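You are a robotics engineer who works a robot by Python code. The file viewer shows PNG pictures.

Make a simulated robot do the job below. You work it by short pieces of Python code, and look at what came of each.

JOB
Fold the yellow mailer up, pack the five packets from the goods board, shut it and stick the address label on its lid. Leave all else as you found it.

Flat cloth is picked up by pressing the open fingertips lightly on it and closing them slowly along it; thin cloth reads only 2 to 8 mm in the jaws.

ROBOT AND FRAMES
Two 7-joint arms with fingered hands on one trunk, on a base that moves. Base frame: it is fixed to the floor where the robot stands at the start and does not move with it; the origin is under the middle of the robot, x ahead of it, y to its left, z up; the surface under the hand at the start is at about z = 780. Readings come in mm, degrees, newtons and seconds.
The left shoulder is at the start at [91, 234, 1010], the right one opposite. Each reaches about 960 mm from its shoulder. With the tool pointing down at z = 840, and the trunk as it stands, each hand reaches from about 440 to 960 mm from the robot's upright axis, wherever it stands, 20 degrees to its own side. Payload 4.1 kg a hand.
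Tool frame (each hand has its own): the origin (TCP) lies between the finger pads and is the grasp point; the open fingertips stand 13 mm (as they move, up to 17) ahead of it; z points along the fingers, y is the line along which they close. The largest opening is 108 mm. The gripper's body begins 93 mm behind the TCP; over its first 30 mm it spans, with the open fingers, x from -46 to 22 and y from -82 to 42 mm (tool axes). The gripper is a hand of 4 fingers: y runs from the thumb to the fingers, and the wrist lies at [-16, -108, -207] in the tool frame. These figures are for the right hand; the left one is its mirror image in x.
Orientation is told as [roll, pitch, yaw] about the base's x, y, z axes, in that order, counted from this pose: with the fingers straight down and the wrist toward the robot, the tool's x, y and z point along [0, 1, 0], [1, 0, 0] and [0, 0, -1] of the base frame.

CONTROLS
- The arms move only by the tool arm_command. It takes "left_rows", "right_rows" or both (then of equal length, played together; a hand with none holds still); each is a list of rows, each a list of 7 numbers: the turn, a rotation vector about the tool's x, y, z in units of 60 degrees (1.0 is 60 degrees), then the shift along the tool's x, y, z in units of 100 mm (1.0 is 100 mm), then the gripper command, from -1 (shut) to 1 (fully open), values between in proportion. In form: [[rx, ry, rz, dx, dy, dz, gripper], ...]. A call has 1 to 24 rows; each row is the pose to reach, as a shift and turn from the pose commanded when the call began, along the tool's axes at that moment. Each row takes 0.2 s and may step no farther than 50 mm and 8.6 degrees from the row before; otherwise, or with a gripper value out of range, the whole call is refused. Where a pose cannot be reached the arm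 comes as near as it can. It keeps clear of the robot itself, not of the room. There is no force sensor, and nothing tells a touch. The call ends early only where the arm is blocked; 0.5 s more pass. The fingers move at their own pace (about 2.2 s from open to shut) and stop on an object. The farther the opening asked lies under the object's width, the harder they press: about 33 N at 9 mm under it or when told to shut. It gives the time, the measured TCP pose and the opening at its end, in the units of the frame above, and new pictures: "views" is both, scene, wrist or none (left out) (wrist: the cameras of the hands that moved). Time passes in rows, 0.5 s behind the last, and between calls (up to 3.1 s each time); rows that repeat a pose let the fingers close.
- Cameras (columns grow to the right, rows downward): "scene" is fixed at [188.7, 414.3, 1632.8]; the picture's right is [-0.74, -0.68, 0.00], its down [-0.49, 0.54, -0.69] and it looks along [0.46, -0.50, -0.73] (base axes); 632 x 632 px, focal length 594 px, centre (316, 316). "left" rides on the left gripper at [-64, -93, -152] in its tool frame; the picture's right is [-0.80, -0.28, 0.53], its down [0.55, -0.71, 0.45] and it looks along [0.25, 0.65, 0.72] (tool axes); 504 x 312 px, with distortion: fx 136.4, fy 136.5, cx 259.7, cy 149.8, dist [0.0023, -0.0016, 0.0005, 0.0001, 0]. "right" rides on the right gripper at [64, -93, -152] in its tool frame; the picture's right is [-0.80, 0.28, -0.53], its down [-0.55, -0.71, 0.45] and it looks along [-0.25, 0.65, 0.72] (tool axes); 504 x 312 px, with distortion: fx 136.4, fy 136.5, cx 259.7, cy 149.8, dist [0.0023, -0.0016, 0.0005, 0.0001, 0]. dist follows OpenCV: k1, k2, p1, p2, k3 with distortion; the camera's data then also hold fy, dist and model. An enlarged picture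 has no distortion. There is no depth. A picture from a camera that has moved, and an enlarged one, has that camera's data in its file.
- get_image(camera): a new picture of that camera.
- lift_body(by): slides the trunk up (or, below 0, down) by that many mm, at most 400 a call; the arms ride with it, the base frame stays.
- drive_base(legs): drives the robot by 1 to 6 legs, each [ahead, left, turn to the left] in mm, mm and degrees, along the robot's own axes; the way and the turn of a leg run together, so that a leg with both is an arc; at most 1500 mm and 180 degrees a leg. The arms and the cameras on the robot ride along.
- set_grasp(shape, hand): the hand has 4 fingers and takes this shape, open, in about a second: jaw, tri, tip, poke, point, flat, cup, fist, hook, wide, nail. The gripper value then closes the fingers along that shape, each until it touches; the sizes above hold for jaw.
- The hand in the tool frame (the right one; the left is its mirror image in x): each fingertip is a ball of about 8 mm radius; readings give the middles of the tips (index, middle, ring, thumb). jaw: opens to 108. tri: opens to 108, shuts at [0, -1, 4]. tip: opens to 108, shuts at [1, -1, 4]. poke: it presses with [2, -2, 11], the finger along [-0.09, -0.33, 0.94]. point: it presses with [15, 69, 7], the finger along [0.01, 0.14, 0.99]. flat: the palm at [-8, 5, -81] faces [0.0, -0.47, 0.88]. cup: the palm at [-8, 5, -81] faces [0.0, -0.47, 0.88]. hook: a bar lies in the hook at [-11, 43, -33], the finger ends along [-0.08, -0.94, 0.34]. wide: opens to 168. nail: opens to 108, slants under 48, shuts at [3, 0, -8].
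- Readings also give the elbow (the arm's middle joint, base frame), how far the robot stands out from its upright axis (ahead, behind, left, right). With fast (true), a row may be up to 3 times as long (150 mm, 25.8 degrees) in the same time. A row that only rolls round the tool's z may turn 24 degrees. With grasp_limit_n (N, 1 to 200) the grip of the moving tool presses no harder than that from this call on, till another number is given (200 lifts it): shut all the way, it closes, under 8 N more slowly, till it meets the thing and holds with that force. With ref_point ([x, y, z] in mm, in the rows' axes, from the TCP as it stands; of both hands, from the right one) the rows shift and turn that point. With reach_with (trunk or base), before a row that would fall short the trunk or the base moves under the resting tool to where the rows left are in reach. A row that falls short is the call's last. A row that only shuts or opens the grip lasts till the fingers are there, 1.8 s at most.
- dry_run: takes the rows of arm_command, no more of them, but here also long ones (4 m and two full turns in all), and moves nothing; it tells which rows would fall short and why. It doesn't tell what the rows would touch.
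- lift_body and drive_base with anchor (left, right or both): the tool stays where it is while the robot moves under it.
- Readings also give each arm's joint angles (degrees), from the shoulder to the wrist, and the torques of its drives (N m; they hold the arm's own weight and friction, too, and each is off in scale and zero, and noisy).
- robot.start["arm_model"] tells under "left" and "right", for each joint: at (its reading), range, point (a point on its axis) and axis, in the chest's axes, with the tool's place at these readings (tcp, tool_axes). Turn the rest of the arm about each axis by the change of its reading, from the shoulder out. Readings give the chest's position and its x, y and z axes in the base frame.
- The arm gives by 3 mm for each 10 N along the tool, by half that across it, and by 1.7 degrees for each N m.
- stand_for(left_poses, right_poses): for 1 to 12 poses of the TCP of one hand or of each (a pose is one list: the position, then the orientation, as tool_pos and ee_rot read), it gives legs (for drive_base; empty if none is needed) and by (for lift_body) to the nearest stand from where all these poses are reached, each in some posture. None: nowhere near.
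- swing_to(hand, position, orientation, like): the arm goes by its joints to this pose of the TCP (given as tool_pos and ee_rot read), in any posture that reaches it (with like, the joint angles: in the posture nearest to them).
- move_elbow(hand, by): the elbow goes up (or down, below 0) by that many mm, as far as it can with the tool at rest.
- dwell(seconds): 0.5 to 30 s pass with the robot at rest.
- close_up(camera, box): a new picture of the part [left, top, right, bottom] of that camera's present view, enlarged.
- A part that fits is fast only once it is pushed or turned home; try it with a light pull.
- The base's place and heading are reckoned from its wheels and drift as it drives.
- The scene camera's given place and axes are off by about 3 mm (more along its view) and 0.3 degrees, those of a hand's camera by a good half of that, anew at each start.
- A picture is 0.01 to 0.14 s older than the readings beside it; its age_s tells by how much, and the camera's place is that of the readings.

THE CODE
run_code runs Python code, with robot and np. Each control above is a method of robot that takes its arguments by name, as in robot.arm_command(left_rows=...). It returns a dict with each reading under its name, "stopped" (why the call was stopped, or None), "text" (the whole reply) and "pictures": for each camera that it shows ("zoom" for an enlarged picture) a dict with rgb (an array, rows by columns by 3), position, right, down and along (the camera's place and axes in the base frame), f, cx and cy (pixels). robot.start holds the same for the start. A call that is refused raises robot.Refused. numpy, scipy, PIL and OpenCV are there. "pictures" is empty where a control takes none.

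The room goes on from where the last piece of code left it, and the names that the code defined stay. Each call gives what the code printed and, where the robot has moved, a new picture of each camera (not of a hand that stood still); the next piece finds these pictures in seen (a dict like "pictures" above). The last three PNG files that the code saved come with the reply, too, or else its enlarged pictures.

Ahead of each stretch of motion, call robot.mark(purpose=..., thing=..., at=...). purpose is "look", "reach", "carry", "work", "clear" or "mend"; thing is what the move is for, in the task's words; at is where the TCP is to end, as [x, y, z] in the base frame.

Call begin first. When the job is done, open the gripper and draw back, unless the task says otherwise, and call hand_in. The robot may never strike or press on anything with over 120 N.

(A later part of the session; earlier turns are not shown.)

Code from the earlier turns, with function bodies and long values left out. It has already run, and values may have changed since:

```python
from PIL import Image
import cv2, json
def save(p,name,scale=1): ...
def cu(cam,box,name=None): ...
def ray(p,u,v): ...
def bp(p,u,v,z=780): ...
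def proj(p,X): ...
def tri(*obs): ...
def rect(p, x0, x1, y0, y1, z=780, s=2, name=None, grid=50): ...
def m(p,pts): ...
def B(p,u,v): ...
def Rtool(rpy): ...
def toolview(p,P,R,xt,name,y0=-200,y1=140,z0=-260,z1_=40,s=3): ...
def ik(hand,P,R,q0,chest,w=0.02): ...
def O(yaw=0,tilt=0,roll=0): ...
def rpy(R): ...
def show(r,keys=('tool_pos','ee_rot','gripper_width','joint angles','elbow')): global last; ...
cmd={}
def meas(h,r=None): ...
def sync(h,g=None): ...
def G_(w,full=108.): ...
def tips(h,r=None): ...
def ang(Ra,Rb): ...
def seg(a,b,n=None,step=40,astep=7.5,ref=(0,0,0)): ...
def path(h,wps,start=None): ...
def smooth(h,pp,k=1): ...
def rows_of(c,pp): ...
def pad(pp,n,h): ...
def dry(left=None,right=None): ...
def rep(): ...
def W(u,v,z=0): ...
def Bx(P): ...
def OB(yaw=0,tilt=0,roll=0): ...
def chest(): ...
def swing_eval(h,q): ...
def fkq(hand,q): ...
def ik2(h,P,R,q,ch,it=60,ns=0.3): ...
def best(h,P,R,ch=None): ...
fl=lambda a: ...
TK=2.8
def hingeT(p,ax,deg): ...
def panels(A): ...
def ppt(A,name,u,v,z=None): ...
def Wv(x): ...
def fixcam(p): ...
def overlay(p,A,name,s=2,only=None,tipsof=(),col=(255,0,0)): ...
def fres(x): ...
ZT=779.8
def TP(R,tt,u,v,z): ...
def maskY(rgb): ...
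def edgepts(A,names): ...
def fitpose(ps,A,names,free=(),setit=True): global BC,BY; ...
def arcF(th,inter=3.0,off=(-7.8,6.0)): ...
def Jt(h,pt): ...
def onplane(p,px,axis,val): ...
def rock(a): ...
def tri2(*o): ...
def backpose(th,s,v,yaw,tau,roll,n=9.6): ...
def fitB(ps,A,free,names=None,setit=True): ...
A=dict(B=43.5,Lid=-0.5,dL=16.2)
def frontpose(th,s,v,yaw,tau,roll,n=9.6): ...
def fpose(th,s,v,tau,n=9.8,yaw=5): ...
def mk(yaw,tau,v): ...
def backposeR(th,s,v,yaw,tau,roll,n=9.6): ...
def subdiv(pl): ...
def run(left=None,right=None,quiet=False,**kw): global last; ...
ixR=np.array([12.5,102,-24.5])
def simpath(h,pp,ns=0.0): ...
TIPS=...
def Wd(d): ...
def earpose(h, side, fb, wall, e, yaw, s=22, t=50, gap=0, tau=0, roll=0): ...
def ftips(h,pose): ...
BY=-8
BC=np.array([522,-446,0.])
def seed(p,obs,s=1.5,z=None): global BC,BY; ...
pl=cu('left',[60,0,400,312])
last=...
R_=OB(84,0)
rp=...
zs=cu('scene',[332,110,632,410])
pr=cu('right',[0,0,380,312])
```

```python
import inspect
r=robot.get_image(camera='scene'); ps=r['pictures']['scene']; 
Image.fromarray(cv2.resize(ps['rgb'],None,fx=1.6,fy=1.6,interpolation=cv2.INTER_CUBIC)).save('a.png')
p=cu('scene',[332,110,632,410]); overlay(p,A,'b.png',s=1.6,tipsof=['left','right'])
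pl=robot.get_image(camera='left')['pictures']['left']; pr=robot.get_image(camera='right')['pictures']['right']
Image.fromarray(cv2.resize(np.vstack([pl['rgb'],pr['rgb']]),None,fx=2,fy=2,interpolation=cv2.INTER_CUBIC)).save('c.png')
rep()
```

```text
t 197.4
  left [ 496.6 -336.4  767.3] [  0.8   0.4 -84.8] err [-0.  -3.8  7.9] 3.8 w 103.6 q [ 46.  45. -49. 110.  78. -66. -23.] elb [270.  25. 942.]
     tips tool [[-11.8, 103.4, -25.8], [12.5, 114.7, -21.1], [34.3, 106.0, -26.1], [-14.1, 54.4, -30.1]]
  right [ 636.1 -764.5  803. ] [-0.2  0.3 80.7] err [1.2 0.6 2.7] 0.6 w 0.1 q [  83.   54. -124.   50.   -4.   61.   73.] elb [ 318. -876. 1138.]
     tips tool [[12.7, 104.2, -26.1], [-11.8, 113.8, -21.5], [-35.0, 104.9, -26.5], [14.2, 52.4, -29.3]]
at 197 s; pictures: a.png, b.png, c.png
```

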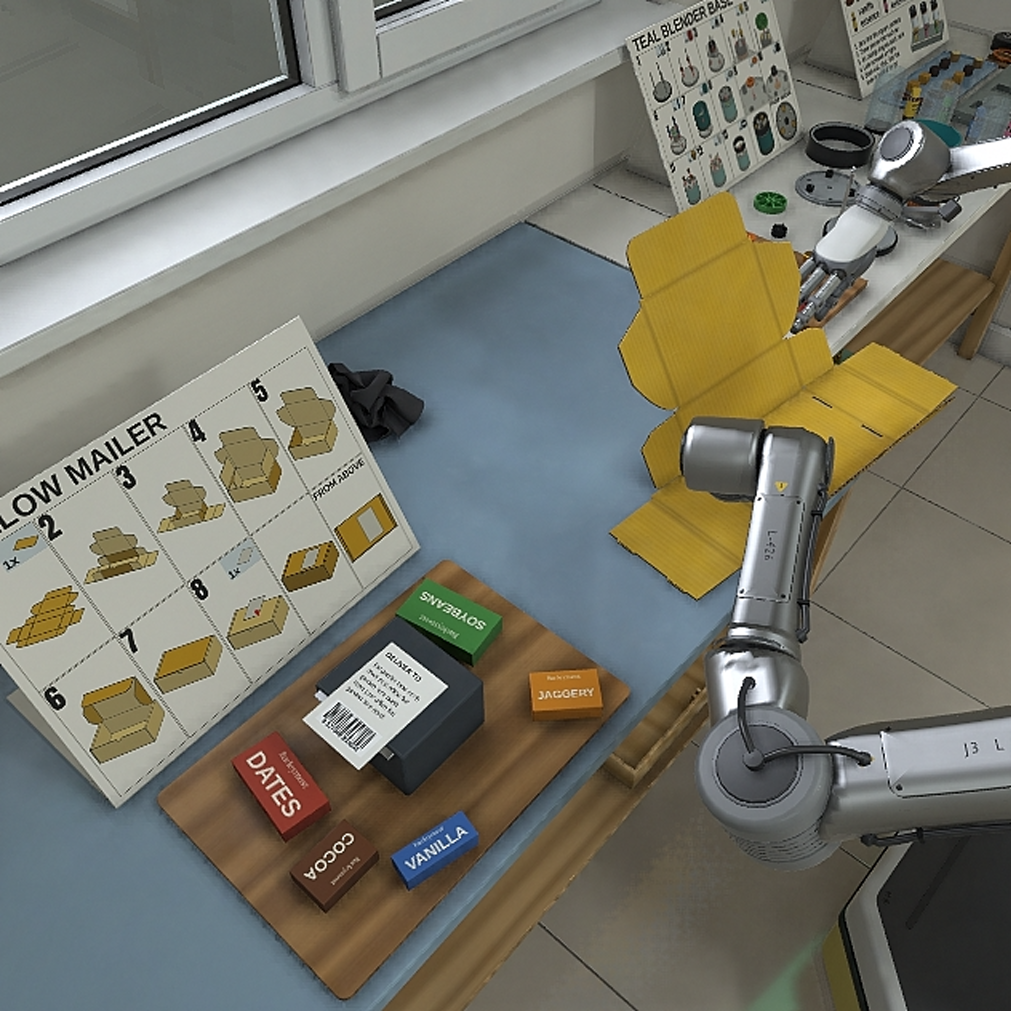

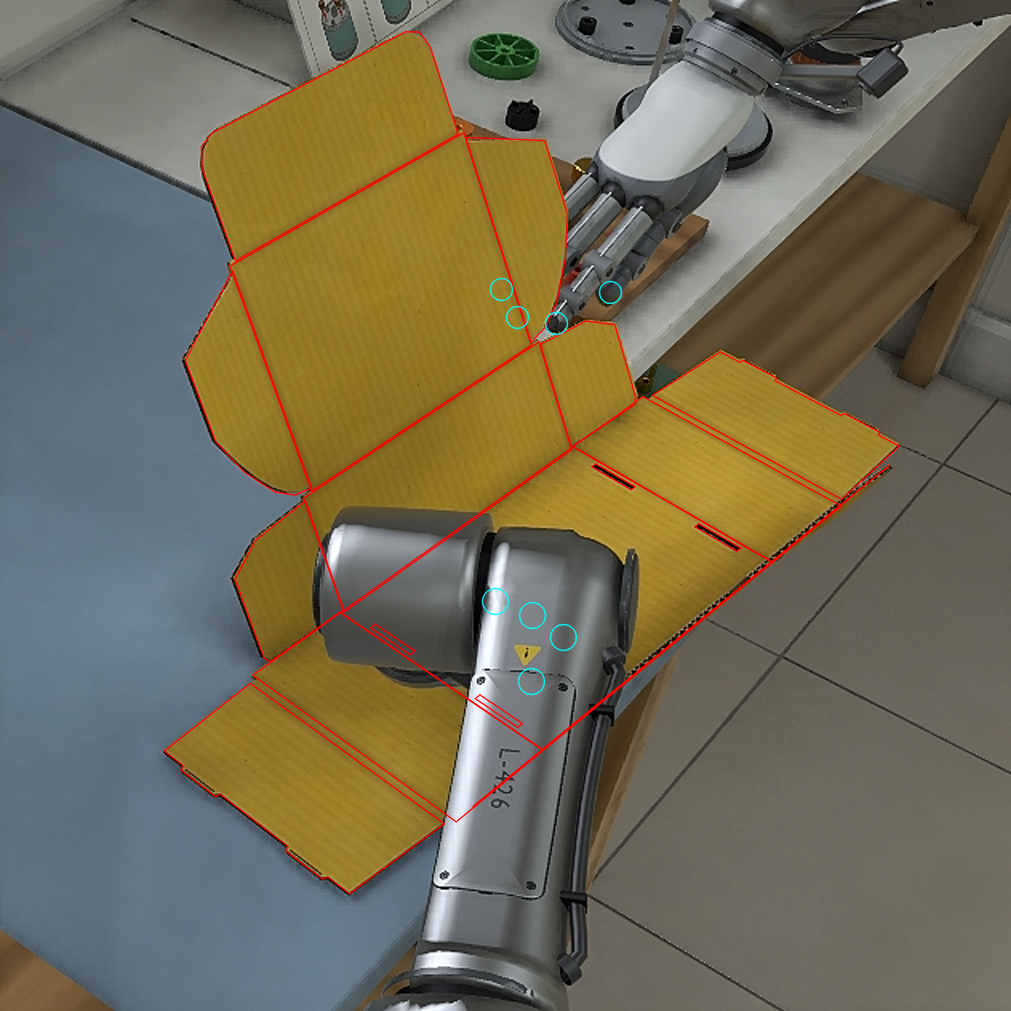

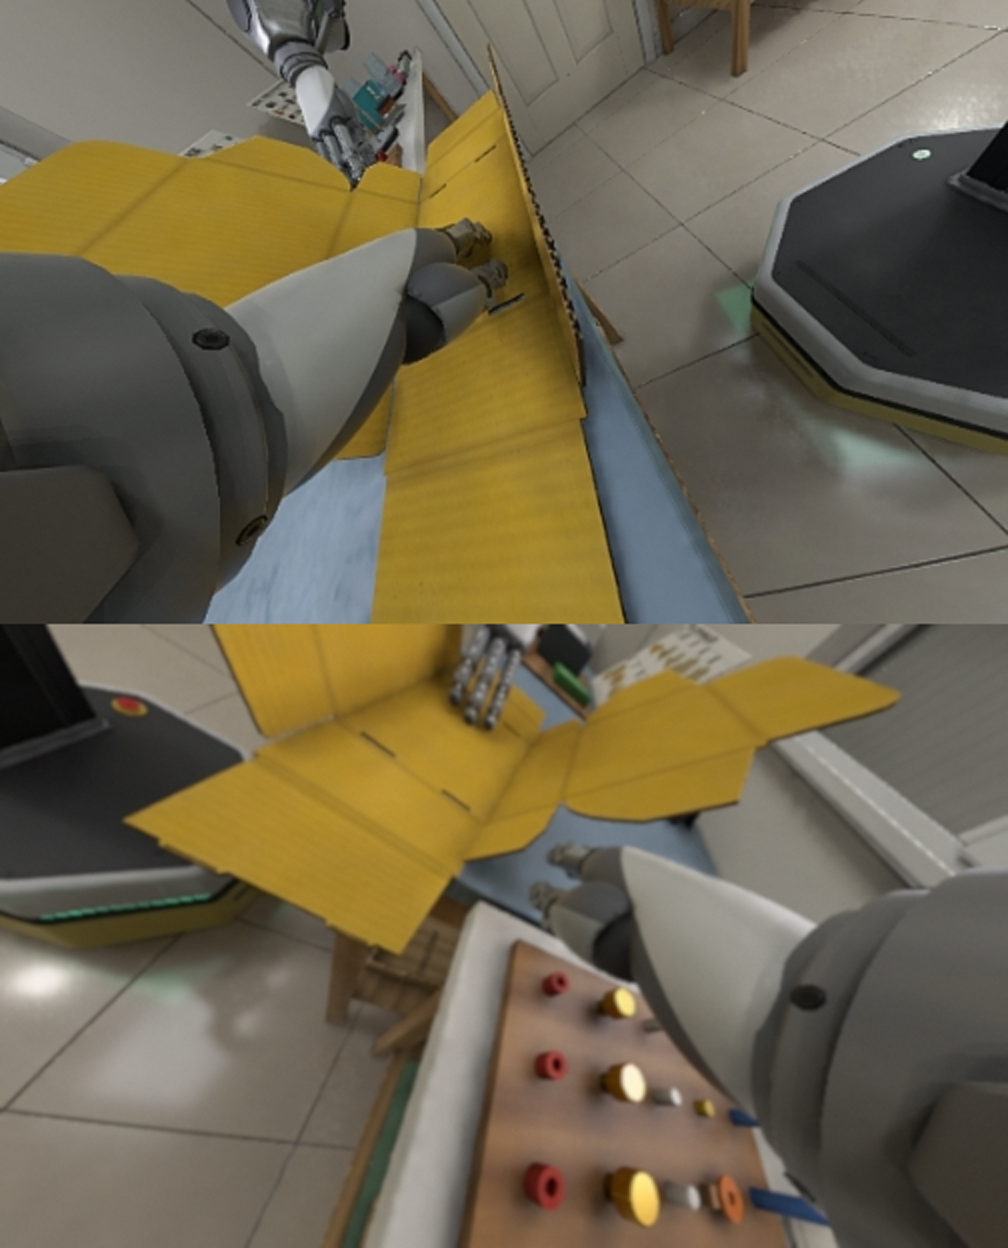

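```python
EB=[(56,0,80,32,57,10),(60,2,80,24,57,0),(66,20,82,20,56,0),(66,45,84,20,54,0),(64,70,84,22,52,0),(62,95,80,24,50,0),(60,118,68,26,50,0),(58,136,57,28,52,0)]
eb=[earpose('right',-1,1,w,e,y,s,t,gap=g) for w,e,y,s,t,g in EB]
print(Bx(tips('right')).round(0))
for x,q in zip(EB,eb): print(x,q[0].round(0),ftips('right',q).round(0).tolist())
print(Bx(tips('left')).round(0))
pp=path('right',[tuple(q) for q in eb]); print(len(pp)); dry(right=pp)
```

```text
[[ 132. -161.   49.]
 [ 158. -153.   44.]
 [ 180. -164.   49.]
 [ 127. -212.   52.]]
(56, 0, 80, 32, 57, 10) [ 602. -772.  771.] [[109.0, -171.0, 17.0], [135.0, -166.0, 12.0], [156.0, -179.0, 17.0], [99.0, -222.0, 21.0]]
(60, 2, 80, 24, 57, 0) [ 586. -771.  772.] [[94.0, -172.0, 18.0], [119.0, -166.0, 13.0], [141.0, -179.0, 18.0], [84.0, -222.0, 22.0]]
(66, 20, 82, 20, 56, 0) [ 569. -770.  777.] [[73.0, -172.0, 23.0], [98.0, -166.0, 18.0], [120.0, -178.0, 24.0], [65.0, -223.0, 27.0]]
(66, 45, 84, 20, 54, 0) [ 549. -760.  787.] [[49.0, -164.0, 33.0], [74.0, -157.0, 28.0], [97.0, -168.0, 33.0], [43.0, -215.0, 37.0]]
(64, 70, 84, 22, 52, 0) [ 534. -740.  797.] [[32.0, -146.0, 44.0], [57.0, -138.0, 38.0], [79.0, -149.0, 44.0], [25.0, -196.0, 47.0]]
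(62, 95, 80, 24, 50, 0) [ 522. -719.  803.] [[26.0, -126.0, 50.0], [51.0, -120.0, 45.0], [73.0, -133.0, 50.0], [16.0, -176.0, 54.0]]
(60, 118, 68, 26, 50, 0) [ 502. -689.  807.] [[24.0, -102.0, 53.0], [50.0, -101.0, 48.0], [69.0, -118.0, 53.0], [4.0, -149.0, 57.0]]
(58, 136, 57, 28, 52, 0) [ 491. -660.  807.] [[30.0, -80.0, 53.0], [55.0, -85.0, 48.0], [70.0, -105.0, 53.0], [1.0, -123.0, 57.0]]
[[-33.  44.  12.]
 [ -7.  37.   8.]
 [ 13.  50.  13.]
 [-44.  92.  17.]]
11
every row is in reach
right fingertips at the last pose, as now bent (base frame): [[545.0, -571.0, 833.0], [571.0, -578.0, 828.0], [584.0, -600.0, 833.0], [513.0, -611.0, 837.0]]
at 197 s; pictures: scene
```

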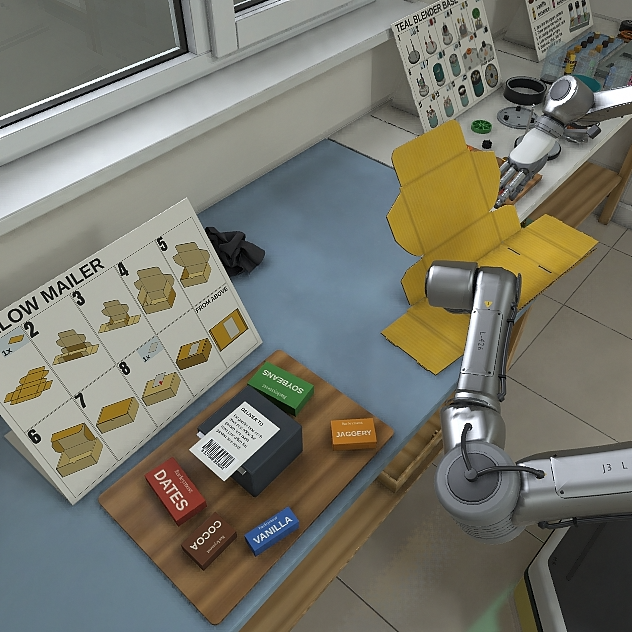

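```python
robot.mark(purpose='work',thing='right back ear of the mailer',at=eb[-1][0].round().tolist())
pp=path('right',[tuple(q) for q in eb[:5]]); run(right=pp)
def look(name='b.png',box=[332,110,632,410],s=1.6,tp=('left','right')):
    p=cu('scene',box); overlay(p,A,name,s=s,tipsof=list(tp)); return p
def wr(h,name='c.png',s=2):
    p=robot.get_image(camera=h)['pictures'][h]; Image.fromarray(cv2.resize(p['rgb'],None,fx=s,fy=s,interpolation=cv2.INTER_CUBIC)).save(name); return p
p=look(); print(Bx(tips('right')).round(0))
```

```text
t 199.2
  left [ 496.7 -336.5  767.3] [  0.8   0.4 -84.7] err [ 0.1 -3.9  7.9] 3.7 w 103.6 q [ 46.  44. -49. 110.  78. -66. -23.] elb [267.  23. 946.]
     tips tool [[-11.8, 103.4, -25.8], [12.5, 114.7, -21.1], [34.3, 106.0, -26.1], [-14.1, 54.4, -30.1]]
  right [ 536.4 -739.7  797.7] [-0.2 -0.1 79.3] err [2.8 0.1 0.4] 0.5 w 103.7 q [  87.   69. -124.   82.  -13.   41.   77.] elb [ 259. -940. 1188.]
     tips tool [[12.3, 103.5, -25.9], [-11.7, 114.2, -20.7], [-35.0, 104.9, -26.5], [14.2, 52.4, -29.3]]
[[  34. -146.   44.]
 [  59. -137.   39.]
 [  81. -149.   45.]
 [  27. -196.   47.]]
at 199 s; pictures: scene, right, b.png
```

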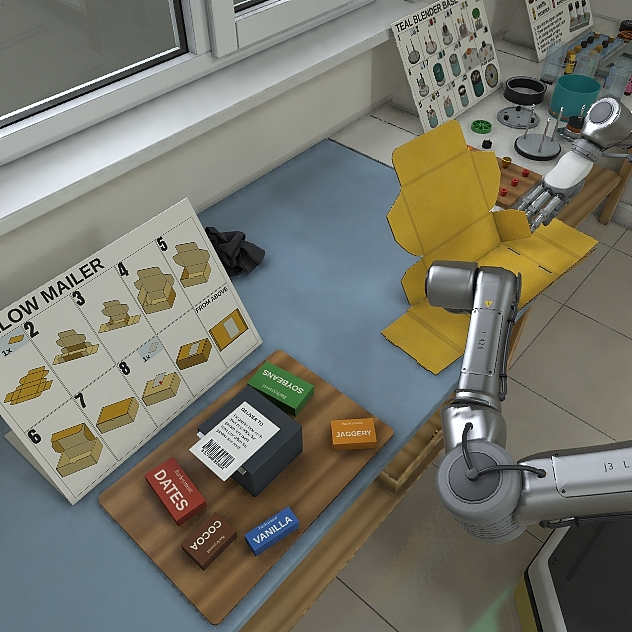

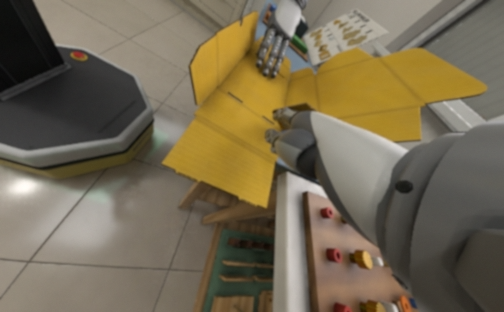

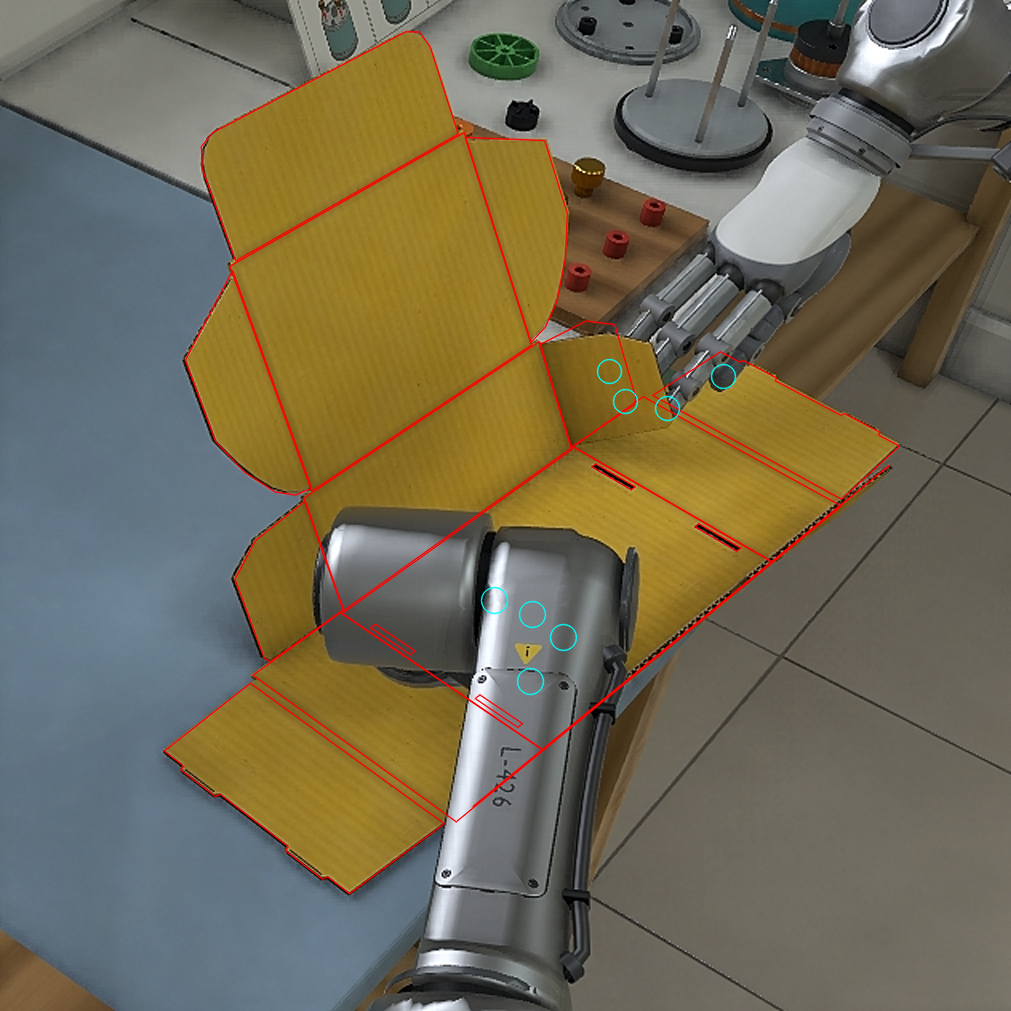

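```python
EB2=[(58,95,80,24,50,0),(57,118,68,26,50,0),(56,136,57,28,52,0)]
eb2=[earpose('right',-1,1,w,e,y,s,t,gap=g) for w,e,y,s,t,g in EB2]
pp=path('right',[tuple(q) for q in eb2]); run(right=pp)
A['eBR']=136
p=look(); print(Bx(tips('right')).round(0))
```

```text
t 200.6
  left [ 496.6 -336.5  767.4] [  0.8   0.4 -84.7] err [-0.  -3.9  8. ] 3.7 w 103.6 q [ 46.  44. -49. 110.  78. -66. -23.] elb [268.  26. 947.]
     tips tool [[-11.8, 103.4, -25.8], [12.5, 114.7, -21.1], [34.3, 106.0, -26.1], [-14.1, 54.4, -30.1]]
  right [ 493.7 -661.4  808.1] [-0.3 -0.3 52.2] err [ 1.2 -1.6  0.6] 0.5 w 0.0 q [  98.   70. -135.  108.  -15.    4.  106.] elb [ 250. -935. 1235.]
     tips tool [[13.0, 104.0, -27.1], [-10.1, 115.3, -22.1], [-35.0, 104.9, -26.5], [14.2, 52.4, -29.3]]
[[  32.  -81.   56.]
 [  57.  -84.   51.]
 [  72. -106.   56.]
 [   3. -124.   58.]]
at 201 s; pictures: scene, right, b.png
```

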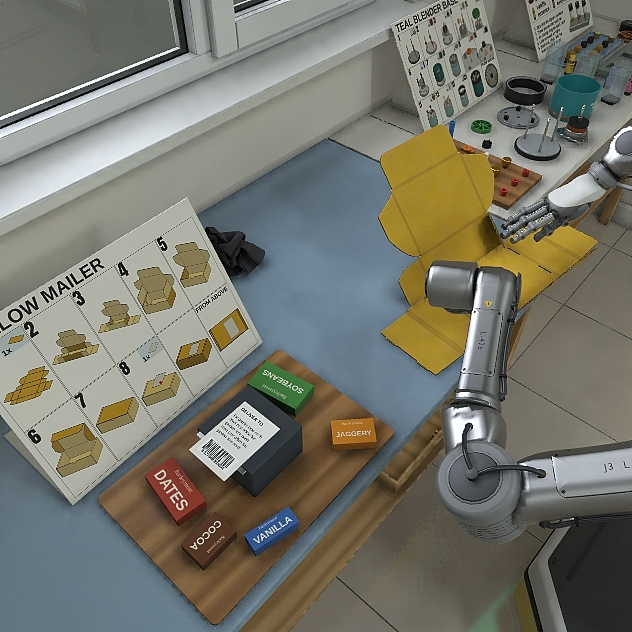

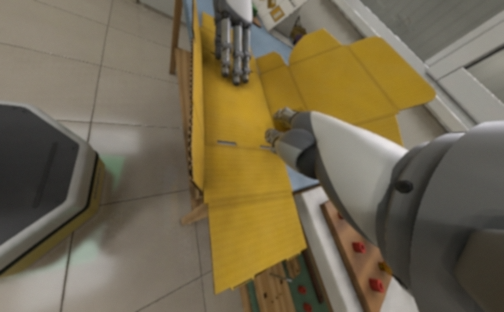

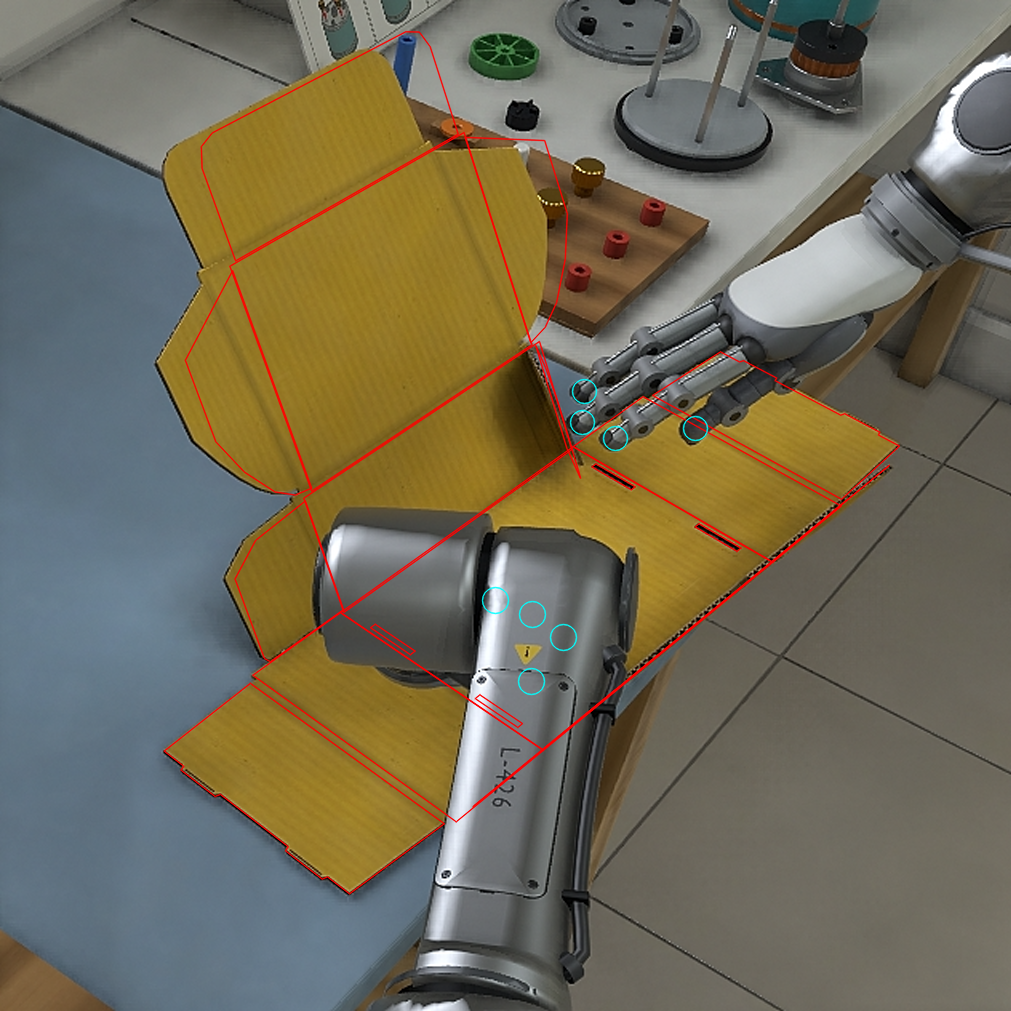

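```python
EF=[(68,0,80,22,57,12),(69,2,80,21,57,0),(72,20,84,19,56,0),(72,45,88,20,54,0),(71,70,94,22,52,0),(70,95,100,24,50,0),(69,118,110,26,50,0),(68,136,120,28,52,0)]
ef=[earpose('right',-1,-1,w,e,y,s,t,gap=g) for w,e,y,s,t,g in EF]
for x,q in zip(EF,ef): print(x,q[0].round(0),ftips('right',q).round(0).tolist())
def rp(h,yaw,k,u,v,z,tilt=0,roll=0,g=1.0):
    R=OB(yaw,tilt,roll); return [TP(R,TIPS[h][k],u,v,z),R,g]
way=[rp('right',66,1,20,-135,85),rp('right',76,1,-50,-170,98),rp('right',80,1,-135,-168,92),rp('right',80,1,-136,-166,45)]
pp=path('right',[tuple(q) for q in way+ef]); print(len(pp)); dry(right=pp)
print(simpath('right',pp))
```

```text
(68, 0, 80, 22, 57, 12) [ 343. -741.  767.] [[-151.0, -164.0, 14.0], [-125.0, -158.0, 8.0], [-104.0, -171.0, 14.0], [-161.0, -214.0, 17.0]]
(69, 2, 80, 21, 57, 0) [ 357. -743.  772.] [[-137.0, -165.0, 18.0], [-111.0, -159.0, 13.0], [-90.0, -172.0, 18.0], [-147.0, -215.0, 22.0]]
(72, 20, 84, 19, 56, 0) [ 383. -750.  776.] [[-118.0, -169.0, 22.0], [-93.0, -161.0, 17.0], [-71.0, -173.0, 23.0], [-125.0, -220.0, 26.0]]
(72, 45, 88, 20, 54, 0) [ 414. -747.  785.] [[-94.0, -164.0, 31.0], [-69.0, -155.0, 26.0], [-46.0, -165.0, 31.0], [-97.0, -215.0, 35.0]]
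(71, 70, 94, 22, 52, 0) [ 445. -734.  793.] [[-75.0, -150.0, 39.0], [-52.0, -138.0, 34.0], [-28.0, -145.0, 40.0], [-73.0, -201.0, 43.0]]
(70, 95, 100, 24, 50, 0) [ 465. -718.  798.] [[-67.0, -134.0, 44.0], [-45.0, -120.0, 39.0], [-20.0, -125.0, 45.0], [-59.0, -185.0, 48.0]]
(69, 118, 110, 26, 50, 0) [ 489. -698.  801.] [[-62.0, -119.0, 48.0], [-43.0, -101.0, 42.0], [-18.0, -102.0, 48.0], [-46.0, -168.0, 51.0]]
(68, 136, 120, 28, 52, 0) [ 506. -676.  802.] [[-63.0, -106.0, 48.0], [-47.0, -85.0, 43.0], [-23.0, -81.0, 49.0], [-39.0, -151.0, 52.0]]
18
every row is in reach
right fingertips at the last pose, as now bent (base frame): [[450.0, -589.0, 829.0], [467.0, -569.0, 824.0], [493.0, -568.0, 828.0], [471.0, -636.0, 832.0]]
[[   99.    76.  -136.   109.   -17.    11.   102.     0.   226.  -952.
   1242.]
 [  101.    81.  -136.   108.   -19.    19.    98.     0.   198.  -968.
   1248.]
 [  102.    85.  -137.   109.   -22.    24.    94.     0.   171.  -983.
   1249.]
 [  103.    90.  -138.   110.   -25.    30.    90.     0.   143.  -996.
   1249.]
 [  104.    94.  -140.   116.   -29.    29.    91.     0.   117. -1005.
   1249.]
 [  106.    98.  -143.   120.   -35.    29.    92.     0.    91. -1013.
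   1246.]
 [  101.    96.  -142.   120.   -32.    25.    87.     0.   104. -1011.
   1240.]
 [   96.    94.  -140.   120.   -28.    22.    82.     0.   117. -1011.
   1230.]
 [   87.    89.  -135.   118.   -21.    18.    75.     0.   146. -1006.
   1207.]
 [   88.    88.  -135.   116.   -21.    19.    75.     0.   153. -1003.
   1209.]
 [   88.    86.  -133.   110.   -19.    26.    73.     0.   169.  -996.
   1208.]
 [   89.    82.  -132.   104.   -18.    32.    72.     0.   194.  -983.
   1209.]
 [   90.    76.  -130.    98.   -17.    38.    70.     0.   224.  -964.
   1207.]
 [   91.    72.  -129.    93.   -16.    43.    68.     0.   249.  -946.
   1205.]
 [   91.    69.  -128.    90.   -16.    47.    66.     0.   266.  -932.
   1202.]
 [   91.    65.  -128.    86.   -16.    51.    63.     0.   281.  -917.
   1198.]
 [   91.    62.  -127.    82.   -17.    55.    61.     0.   295.  -903.
   1194.]
 [   91.    59.  -127.    79.   -17.    59.    58.     0.   309.  -887.
   1190.]]
at 201 s; pictures: scene
```

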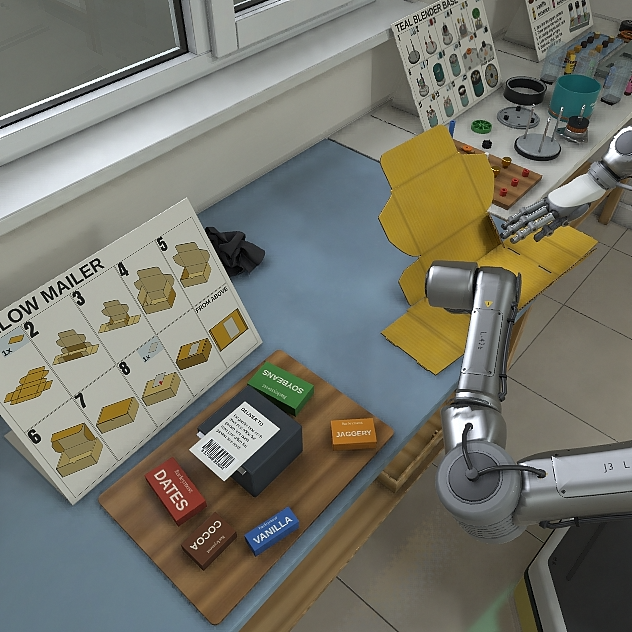

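```python
robot.mark(purpose='reach',thing='right front ear of the mailer',at=ef[0][0].round().tolist())
pp=smooth('right',path('right',[tuple(q) for q in way+ef[:1]]),1); run(right=pp,quiet=True)
robot.mark(purpose='work',thing='right front ear of the mailer',at=ef[-1][0].round().tolist())
run(right=path('right',[tuple(q) for q in ef[1:5]]))
A['eBR']=68;A['eFR']=70
p=cu('scene',[332,110,632,410]); fitB([p],A,['B','Lid','dL']); overlay(p,A,'b.png',s=1.6,tipsof=['left','right'])
```

```text
t 204.9
  left [ 497.4 -338.4  767. ] [  0.9   0.5 -84.5] err [ 0.8 -5.8  7.6] 3.6 w 103.6 q [ 46.  45. -49. 110.  78. -66. -22.] elb [268.  28. 942.]
     tips tool [[-11.8, 103.4, -25.8], [11.6, 115.0, -23.0], [34.3, 106.0, -26.1], [-14.1, 54.4, -30.1]]
  right [ 447.5 -733.7  792.9] [-0.1  0.  89.6] err [ 2.2  0.6 -0.2] 0.7 w 0.0 q [  82.   77. -115.   95.  -28.   43.   80.] elb [ 209. -978. 1178.]
     tips tool [[13.0, 104.0, -27.1], [-11.1, 111.2, -16.5], [-35.6, 103.4, -24.5], [14.2, 52.4, -29.3]]
fit [524.43, -486.95, -4.42, 47.75, -0.82, -448.77] inliers 272 of 508
at 205 s; pictures: scene, right, b.png
```

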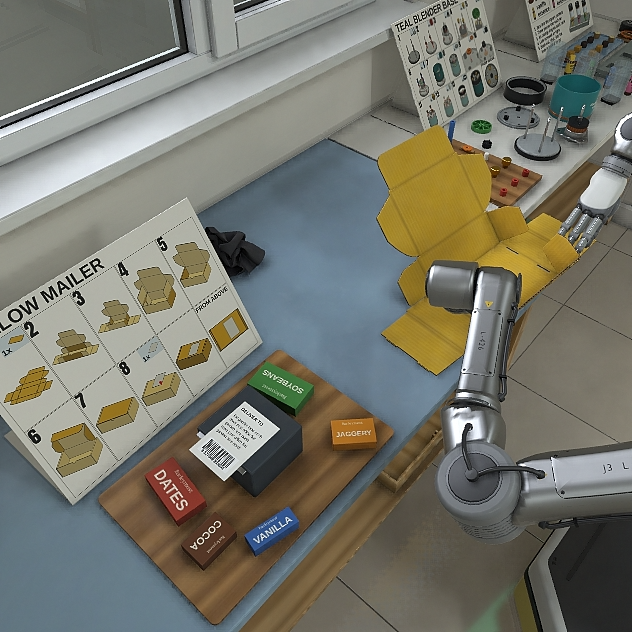

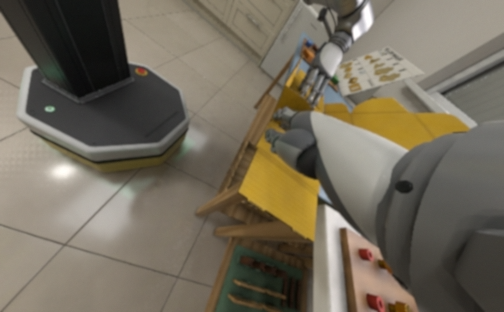

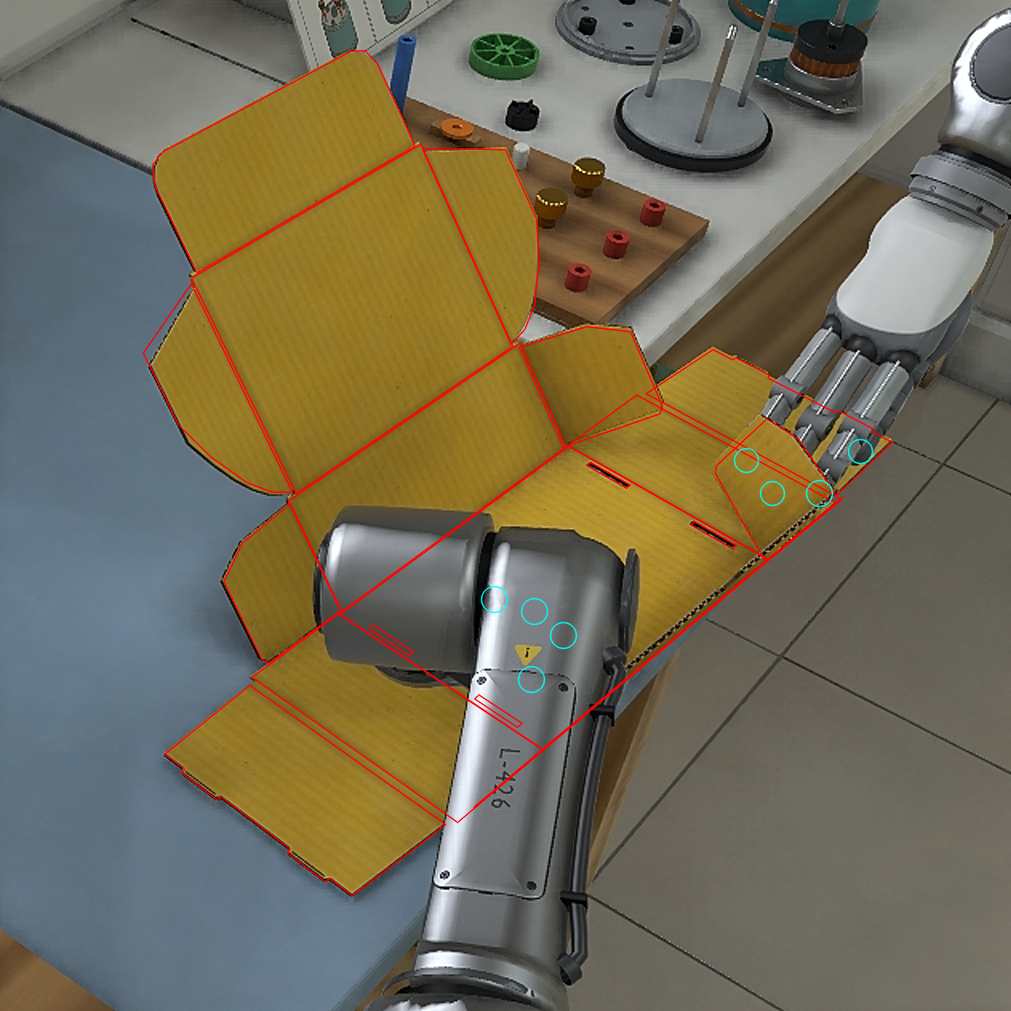

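```python
A['dL']=12
EF2=[(69,95,100,24,50,0),(68,118,110,26,50,0),(66,136,120,28,52,0)]
ef2=[earpose('right',-1,-1,w,e,y,s,t,gap=g) for w,e,y,s,t,g in EF2]
run(right=path('right',[tuple(q) for q in ef2]))
A['eFR']=134
p=look()
```

```text
t 206.8
  left [ 497.7 -338.1  767.4] [  0.8   0.3 -84.3] err [ 1.1 -5.5  8. ] 3.8 w 103.6 q [ 46.  45. -49. 110.  78. -66. -22.] elb [268.  28. 942.]
     tips tool [[-11.8, 103.4, -25.8], [12.0, 114.7, -21.2], [34.3, 106.0, -26.1], [-14.1, 54.4, -30.1]]
  right [ 510.9 -677.2  802.3] [  0.    0.3 115.9] err [ 3.  -1.4 -0.9] 0.4 w 0.0 q [  84.   60. -112.   75.  -28.   64.   65.] elb [ 297. -901. 1154.]
     tips tool [[13.0, 104.0, -27.1], [-12.4, 116.5, -24.4], [-34.6, 104.6, -26.1], [14.2, 52.4, -29.3]]
at 207 s; pictures: scene, right, b.png
```

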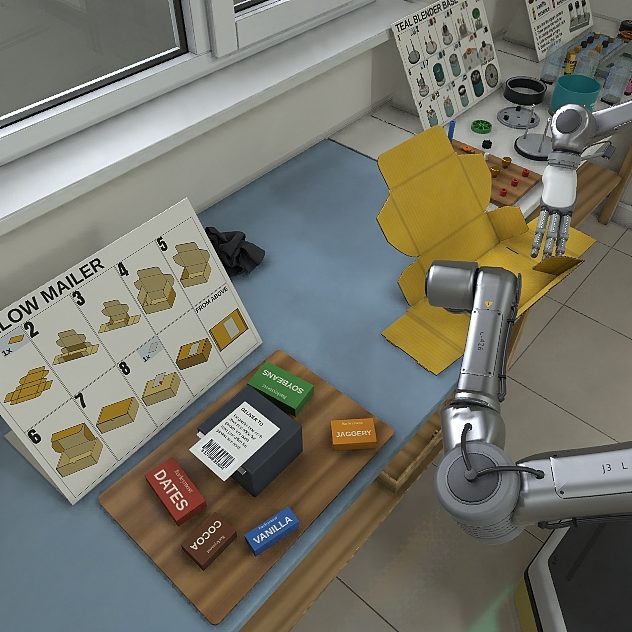

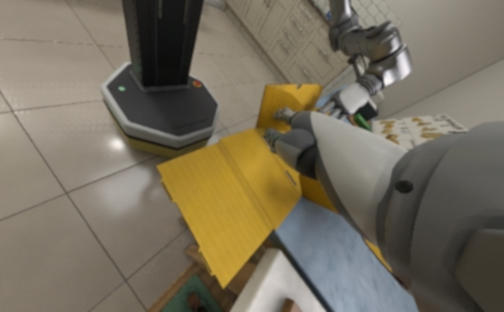

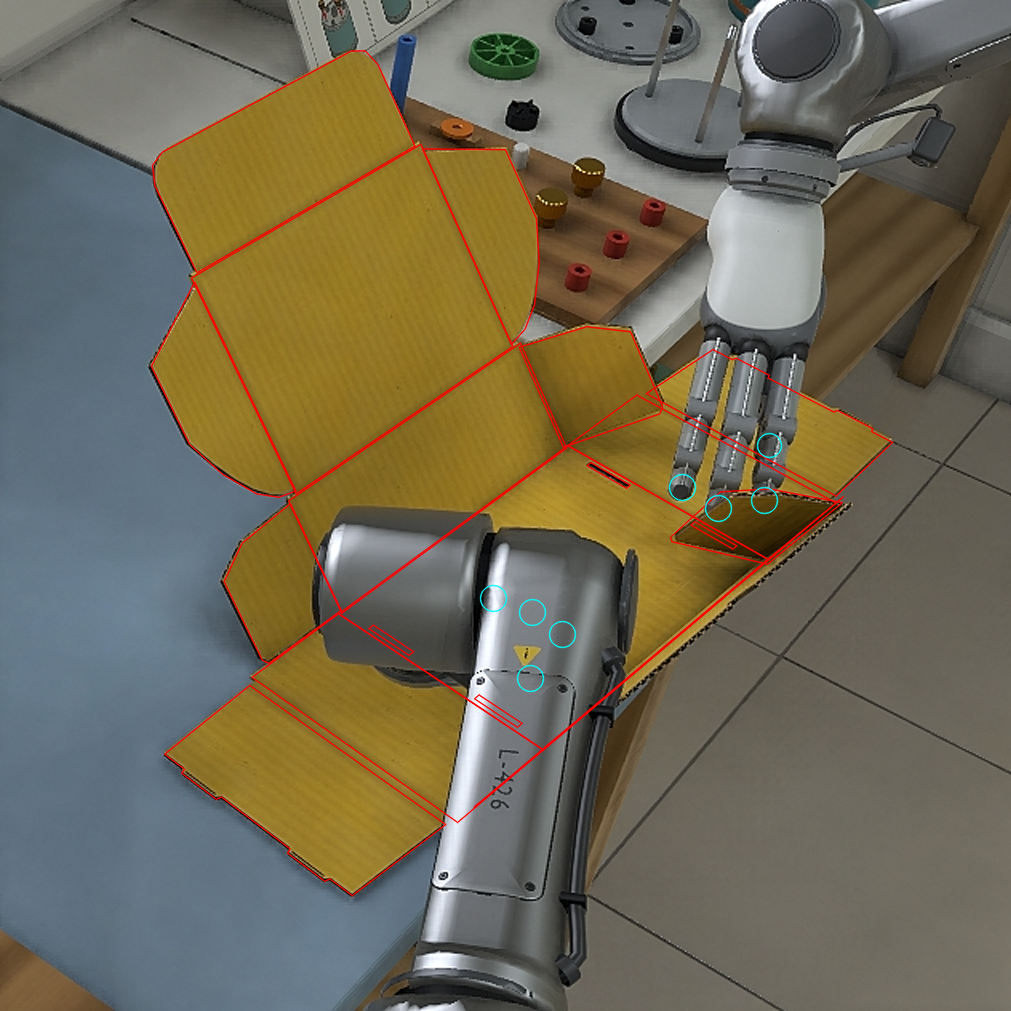

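```python
for h in ('left','right'): print(h,[j['range'] for j in robot.start['arm_model'][h]['joints']] if 'joints' in robot.start['arm_model'][h] else robot.start['arm_model'][h].keys())
BC0,BY0=BC.copy(),BY
for bc,by in (((524,-487),-4.4),((522,-512),-4.4),((522,-505),-20),((530,-490),-35)):
    BC=np.array([*bc,0.]);BY=by; print('---',bc,by)
    for nm,h,R,P in (('c45','right',OB(90,45),W(0,-135,85)),('c30','right',OB(90,30),W(0,-100,75)),('c0','right',OB(90,0),W(0,-114,40)),('a20','right',OB(85,20),W(0,-355,-50)),('wide','left',OB(5,0,-25),W(0,160,45)),('wide-30','left',OB(5,-30,-25),W(50,175,75)),('pinchF','right',OB(0,0),W(-76,-20,50))):
        q,e,mg,pts=best(h,P,R); print(nm,q.round(0),round(float(e),1),round(float(mg),1),'elb',pts[3].round(0))
BC,BY=BC0,BY0
print(OB(5,0,-25).round(2))
```

```text
left dict_keys(['at', 'range', 'point', 'axis', 'slides', 'tcp', 'tool_axes'])
right dict_keys(['at', 'range', 'point', 'axis', 'slides', 'tcp', 'tool_axes'])
--- (524, -487) -4.4
c45 [ 28.  46. -11.  95. 126. -71. -64.] 0.0 38.3 elb [ 181. -919.  892.]
c30 [ 38.  55. -29. 102. 119. -59. -55.] 0.0 42.0 elb [ 212. -940.  956.]
c0 [ 55.  59. -53. 108.  98. -62. -34.] 0.0 36.1 elb [ 261. -933. 1035.]
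a20 [ 28.  63. -25.  75. 124. -76. -83.] 0.0 38.7 elb [ 152. -981.  965.]
wide [ 34.  38. -40. 121.  31. -76.  73.] 0.0 22.9 elb [225.  13. 870.]
wide-30 [ 84.  53. -87.  96.  96. -53.  73.] 0.0 48.2 elb [ 336.    9. 1152.]
pinchF [ 69.  47. -85. 135.  35. -94. 109.] 0.0 8.5 elb [ 333. -850. 1056.]
--- (522, -512) -4.4
c45 [ 27.  47.  -8.  93. 127. -74. -65.] 0.0 37.1 elb [ 175. -925.  894.]
c30 [ 36.  56. -26. 101. 120. -62. -57.] 0.0 43.3 elb [ 202. -948.  957.]
c0 [ 64.  66. -67. 107. 107. -53. -40.] 0.0 36.5 elb [ 258. -946. 1092.]
a20 [ 29.  63. -25.  71. 125. -79. -86.] 0.0 35.6 elb [ 154. -982.  970.]
wide [ 36.  35. -42. 121.  29. -78.  75.] 0.0 23.4 elb [236.  -4. 867.]
wide-30 [ 84.  50. -87.  96.  95. -53.  76.] 0.0 48.0 elb [ 344.   -4. 1149.]
pinchF [ 66.  51. -82. 137.  33. -94. 106.] 0.0 6.7 elb [ 315. -874. 1046.]
--- (522, -505) -20
c45 [ 14.  56. -11. 114. 121. -46. -56.] 0.0 29.7 elb [  96. -971.  905.]
c30 [ 67.  78. -99. 114.  23.  19.  47.] 0.0 30.0 elb [ 203. -987. 1131.]
c0 [ 47.  64. -51. 121.  83. -56. -10.] 0.0 23.4 elb [ 219. -964. 1026.]
a20 [ -0.  73. -12. 104. 124. -52. -71.] 0.0 39.8 elb [   16. -1027.   991.]
wide [ 42.  38. -41. 109.  48. -66.  55.] 0.0 34.9 elb [265.   1. 904.]
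wide-30 [ 86.  39. -85.  74. 108. -61.  45.] 0.0 54.5 elb [ 373.  -71. 1137.]
pinchF [  91.   43. -105.  135.   47.  -89.  138.] 0.0 9.2 elb [ 365. -790. 1170.]
--- (530, -490) -35
c45 [  9.  60. -28. 112. -49.  19. 103.] 0.0 31.5 elb [  65. -981.  908.]
c30 [ 46.  75. -74. 117. -29.  -0.  99.] 0.0 26.6 elb [ 173. -999. 1060.]
c0 [  84.   71. -108.  128.   49.  -26.   43.] 0.0 15.8 elb [ 256. -943. 1179.]
a20 [-16.  85. -32. 116. -15.  15.  65.] 0.0 27.8 elb [  -39. -1041.  1055.]
wide [ 53.  39. -46.  93.  70. -59.  30.] 0.0 50.9 elb [307. -12. 955.]
wide-30 [ 83.  20. -65.  37. 100. -80.  14.] 0.0 34.6 elb [ 390. -189. 1091.]
pinchF [  98.   34. -106.  127.   62.  -91.  152.] 0.0 17.3 elb [ 381. -718. 1195.]
[[-0.   1.   0. ]
 [ 0.9  0.  -0.4]
 [-0.4  0.  -0.9]]
at 207 s; pictures: none, as the robot has not moved
```

```python
print(np.array(robot.start['arm_model']['right']['range']).tolist())
A['eFR']=68
def lp(yaw,u,v,z,tilt=-4,k=1,roll=0): 
    R=OB(yaw,tilt,roll); return [TP(R,TIPS['left'][k],u,v,z),R,1.0]
Pc,Rc,_=cmd['left']; print(Bx(Pc+Rc@TIPS['left'][1]))
dv=Wd(np.array([0,-25,0.]))
Ldrag=path('left',[(Pc,Rc,1,dict(n=2)),(Pc+dv,Rc,1,dict(n=2)),(Pc+dv+[0,0,40],Rc,1,dict(n=2)),(Pc+dv+[0,0,42],Rc,1,dict(n=1))])
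Rout=[rp('right',108,1,-25,-150,58),rp('right',98,1,-5,-235,48,tilt=8),rp('right',92,1,0,-325,22,tilt=16),rp('right',90,1,0,-340,-8,tilt=20)]
Rp=smooth('right',path('right',[tuple(q) for q in Rout]),1); print(len(Ldrag),len(Rp))
dry(left=Ldrag,right=Rp); print(simpath('right',Rp))
```

```text
[[-66.0, 170.0], [-23.0, 147.0], [-147.0, 147.0], [2.0, 144.0], [-164.0, 164.0], [-115.0, 115.0], [-172.0, 172.0]]
[-7.7 39.9 -7.9]
7 9
every row is in reach
left fingertips at the last pose, as now bent (base frame): [[493.0, -464.0, 820.0], [519.0, -473.0, 814.0], [541.0, -462.0, 820.0], [486.0, -416.0, 827.0]]
right fingertips at the last pose, as now bent (base frame): [[476.0, -837.0, 774.0], [501.0, -827.0, 778.0], [524.0, -839.0, 774.0], [471.0, -886.0, 760.0]]
[[  83.   66. -113.   77.  -27.   63.   67.    0.  278. -926. 1162.]
 [  82.   70. -112.   77.  -26.   62.   67.    0.  259. -944. 1163.]
 [  79.   72. -112.   76.  -23.   63.   65.    0.  243. -957. 1157.]
 [  75.   74. -111.   73.  -19.   65.   62.    0.  232. -967. 1146.]
 [  72.   75. -110.   69.  -15.   67.   58.    0.  222. -975. 1134.]
 [  68.   75. -109.   65.  -11.   70.   54.    0.  215. -980. 1119.]
 [  64.   74. -109.   59.   -7.   74.   51.    0.  212. -982. 1101.]
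 [  59.   72. -108.   52.   -2.   79.   47.    0.  211. -979. 1075.]
 [  53.   67. -108.   42.    4.   85.   43.    0.  215. -969. 1034.]]
at 207 s; pictures: scene
```

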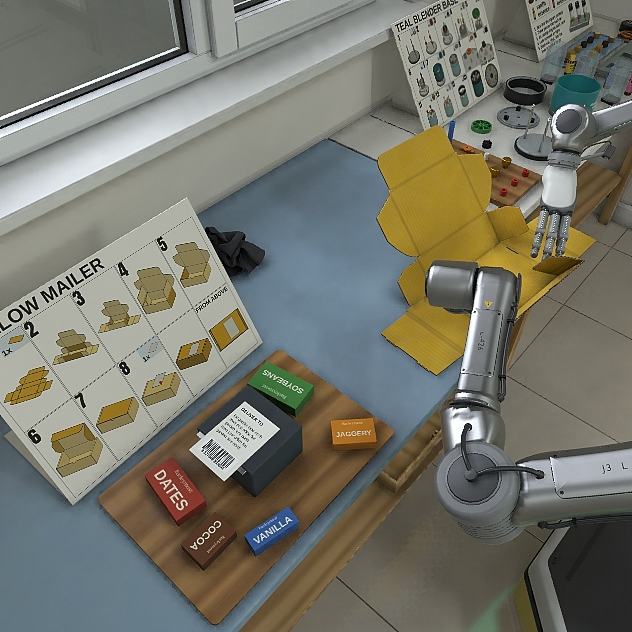

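```python
Rout=[rp('right',108,1,-25,-150,58),rp('right',96,1,-5,-235,48,tilt=8),rp('right',82,1,0,-320,24,tilt=16),rp('right',76,1,5,-335,-5,tilt=20)]
Rp=smooth('right',path('right',[tuple(q) for q in Rout]),1)
robot.mark(purpose='work',thing='mailer blank: slide it right so the side flap overhangs',at=Ldrag[-1][0].round().tolist())
run(left=Ldrag,right=Rp)
BC=BC+dv
p=cu('scene',[332,110,632,410]); fitB([p],A,['B','Lid']); overlay(p,A,'b.png',s=1.6,tipsof=['left','right'])
print(Bx(tips('left')).round(0),Bx(tips('right')).round(0))
```

```text
t 210.0
  left [ 494.4 -358.9  800.2] [  0.1   3.9 -84. ] err [-0.3 -1.4 -1.2] 0.2 w 103.6 q [ 51.  43. -50. 112.  77. -71. -15.] elb [292.   6. 960.]
     tips tool [[-11.8, 103.4, -25.8], [12.0, 114.7, -21.2], [34.3, 106.0, -26.1], [-14.1, 54.4, -30.1]]
  right [ 464.5 -914.4  715.3] [ -0.2 -19.9  72.1] err [ 3.5 -1.9 -0.8] 0.5 w 0.0 q [  52.   77. -103.   65.    7.   64.   46.] elb [  161. -1007.  1073.]
     tips tool [[13.0, 104.0, -27.1], [-10.8, 115.3, -20.7], [-34.6, 104.6, -26.1], [14.2, 52.4, -29.3]]
fit [526.01, -495.96, -4.29, 48.21, -1.08] inliers 236 of 508
[[-35.  29.  39.]
 [ -9.  22.  34.]
 [ 11.  35.  39.]
 [-46.  76.  47.]] [[ -22. -333.   -4.]
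 [   4. -326.   -6.]
 [  25. -343.   -4.]
 [ -35. -380.  -19.]]
at 210 s; pictures: scene, right, left, b.png
```

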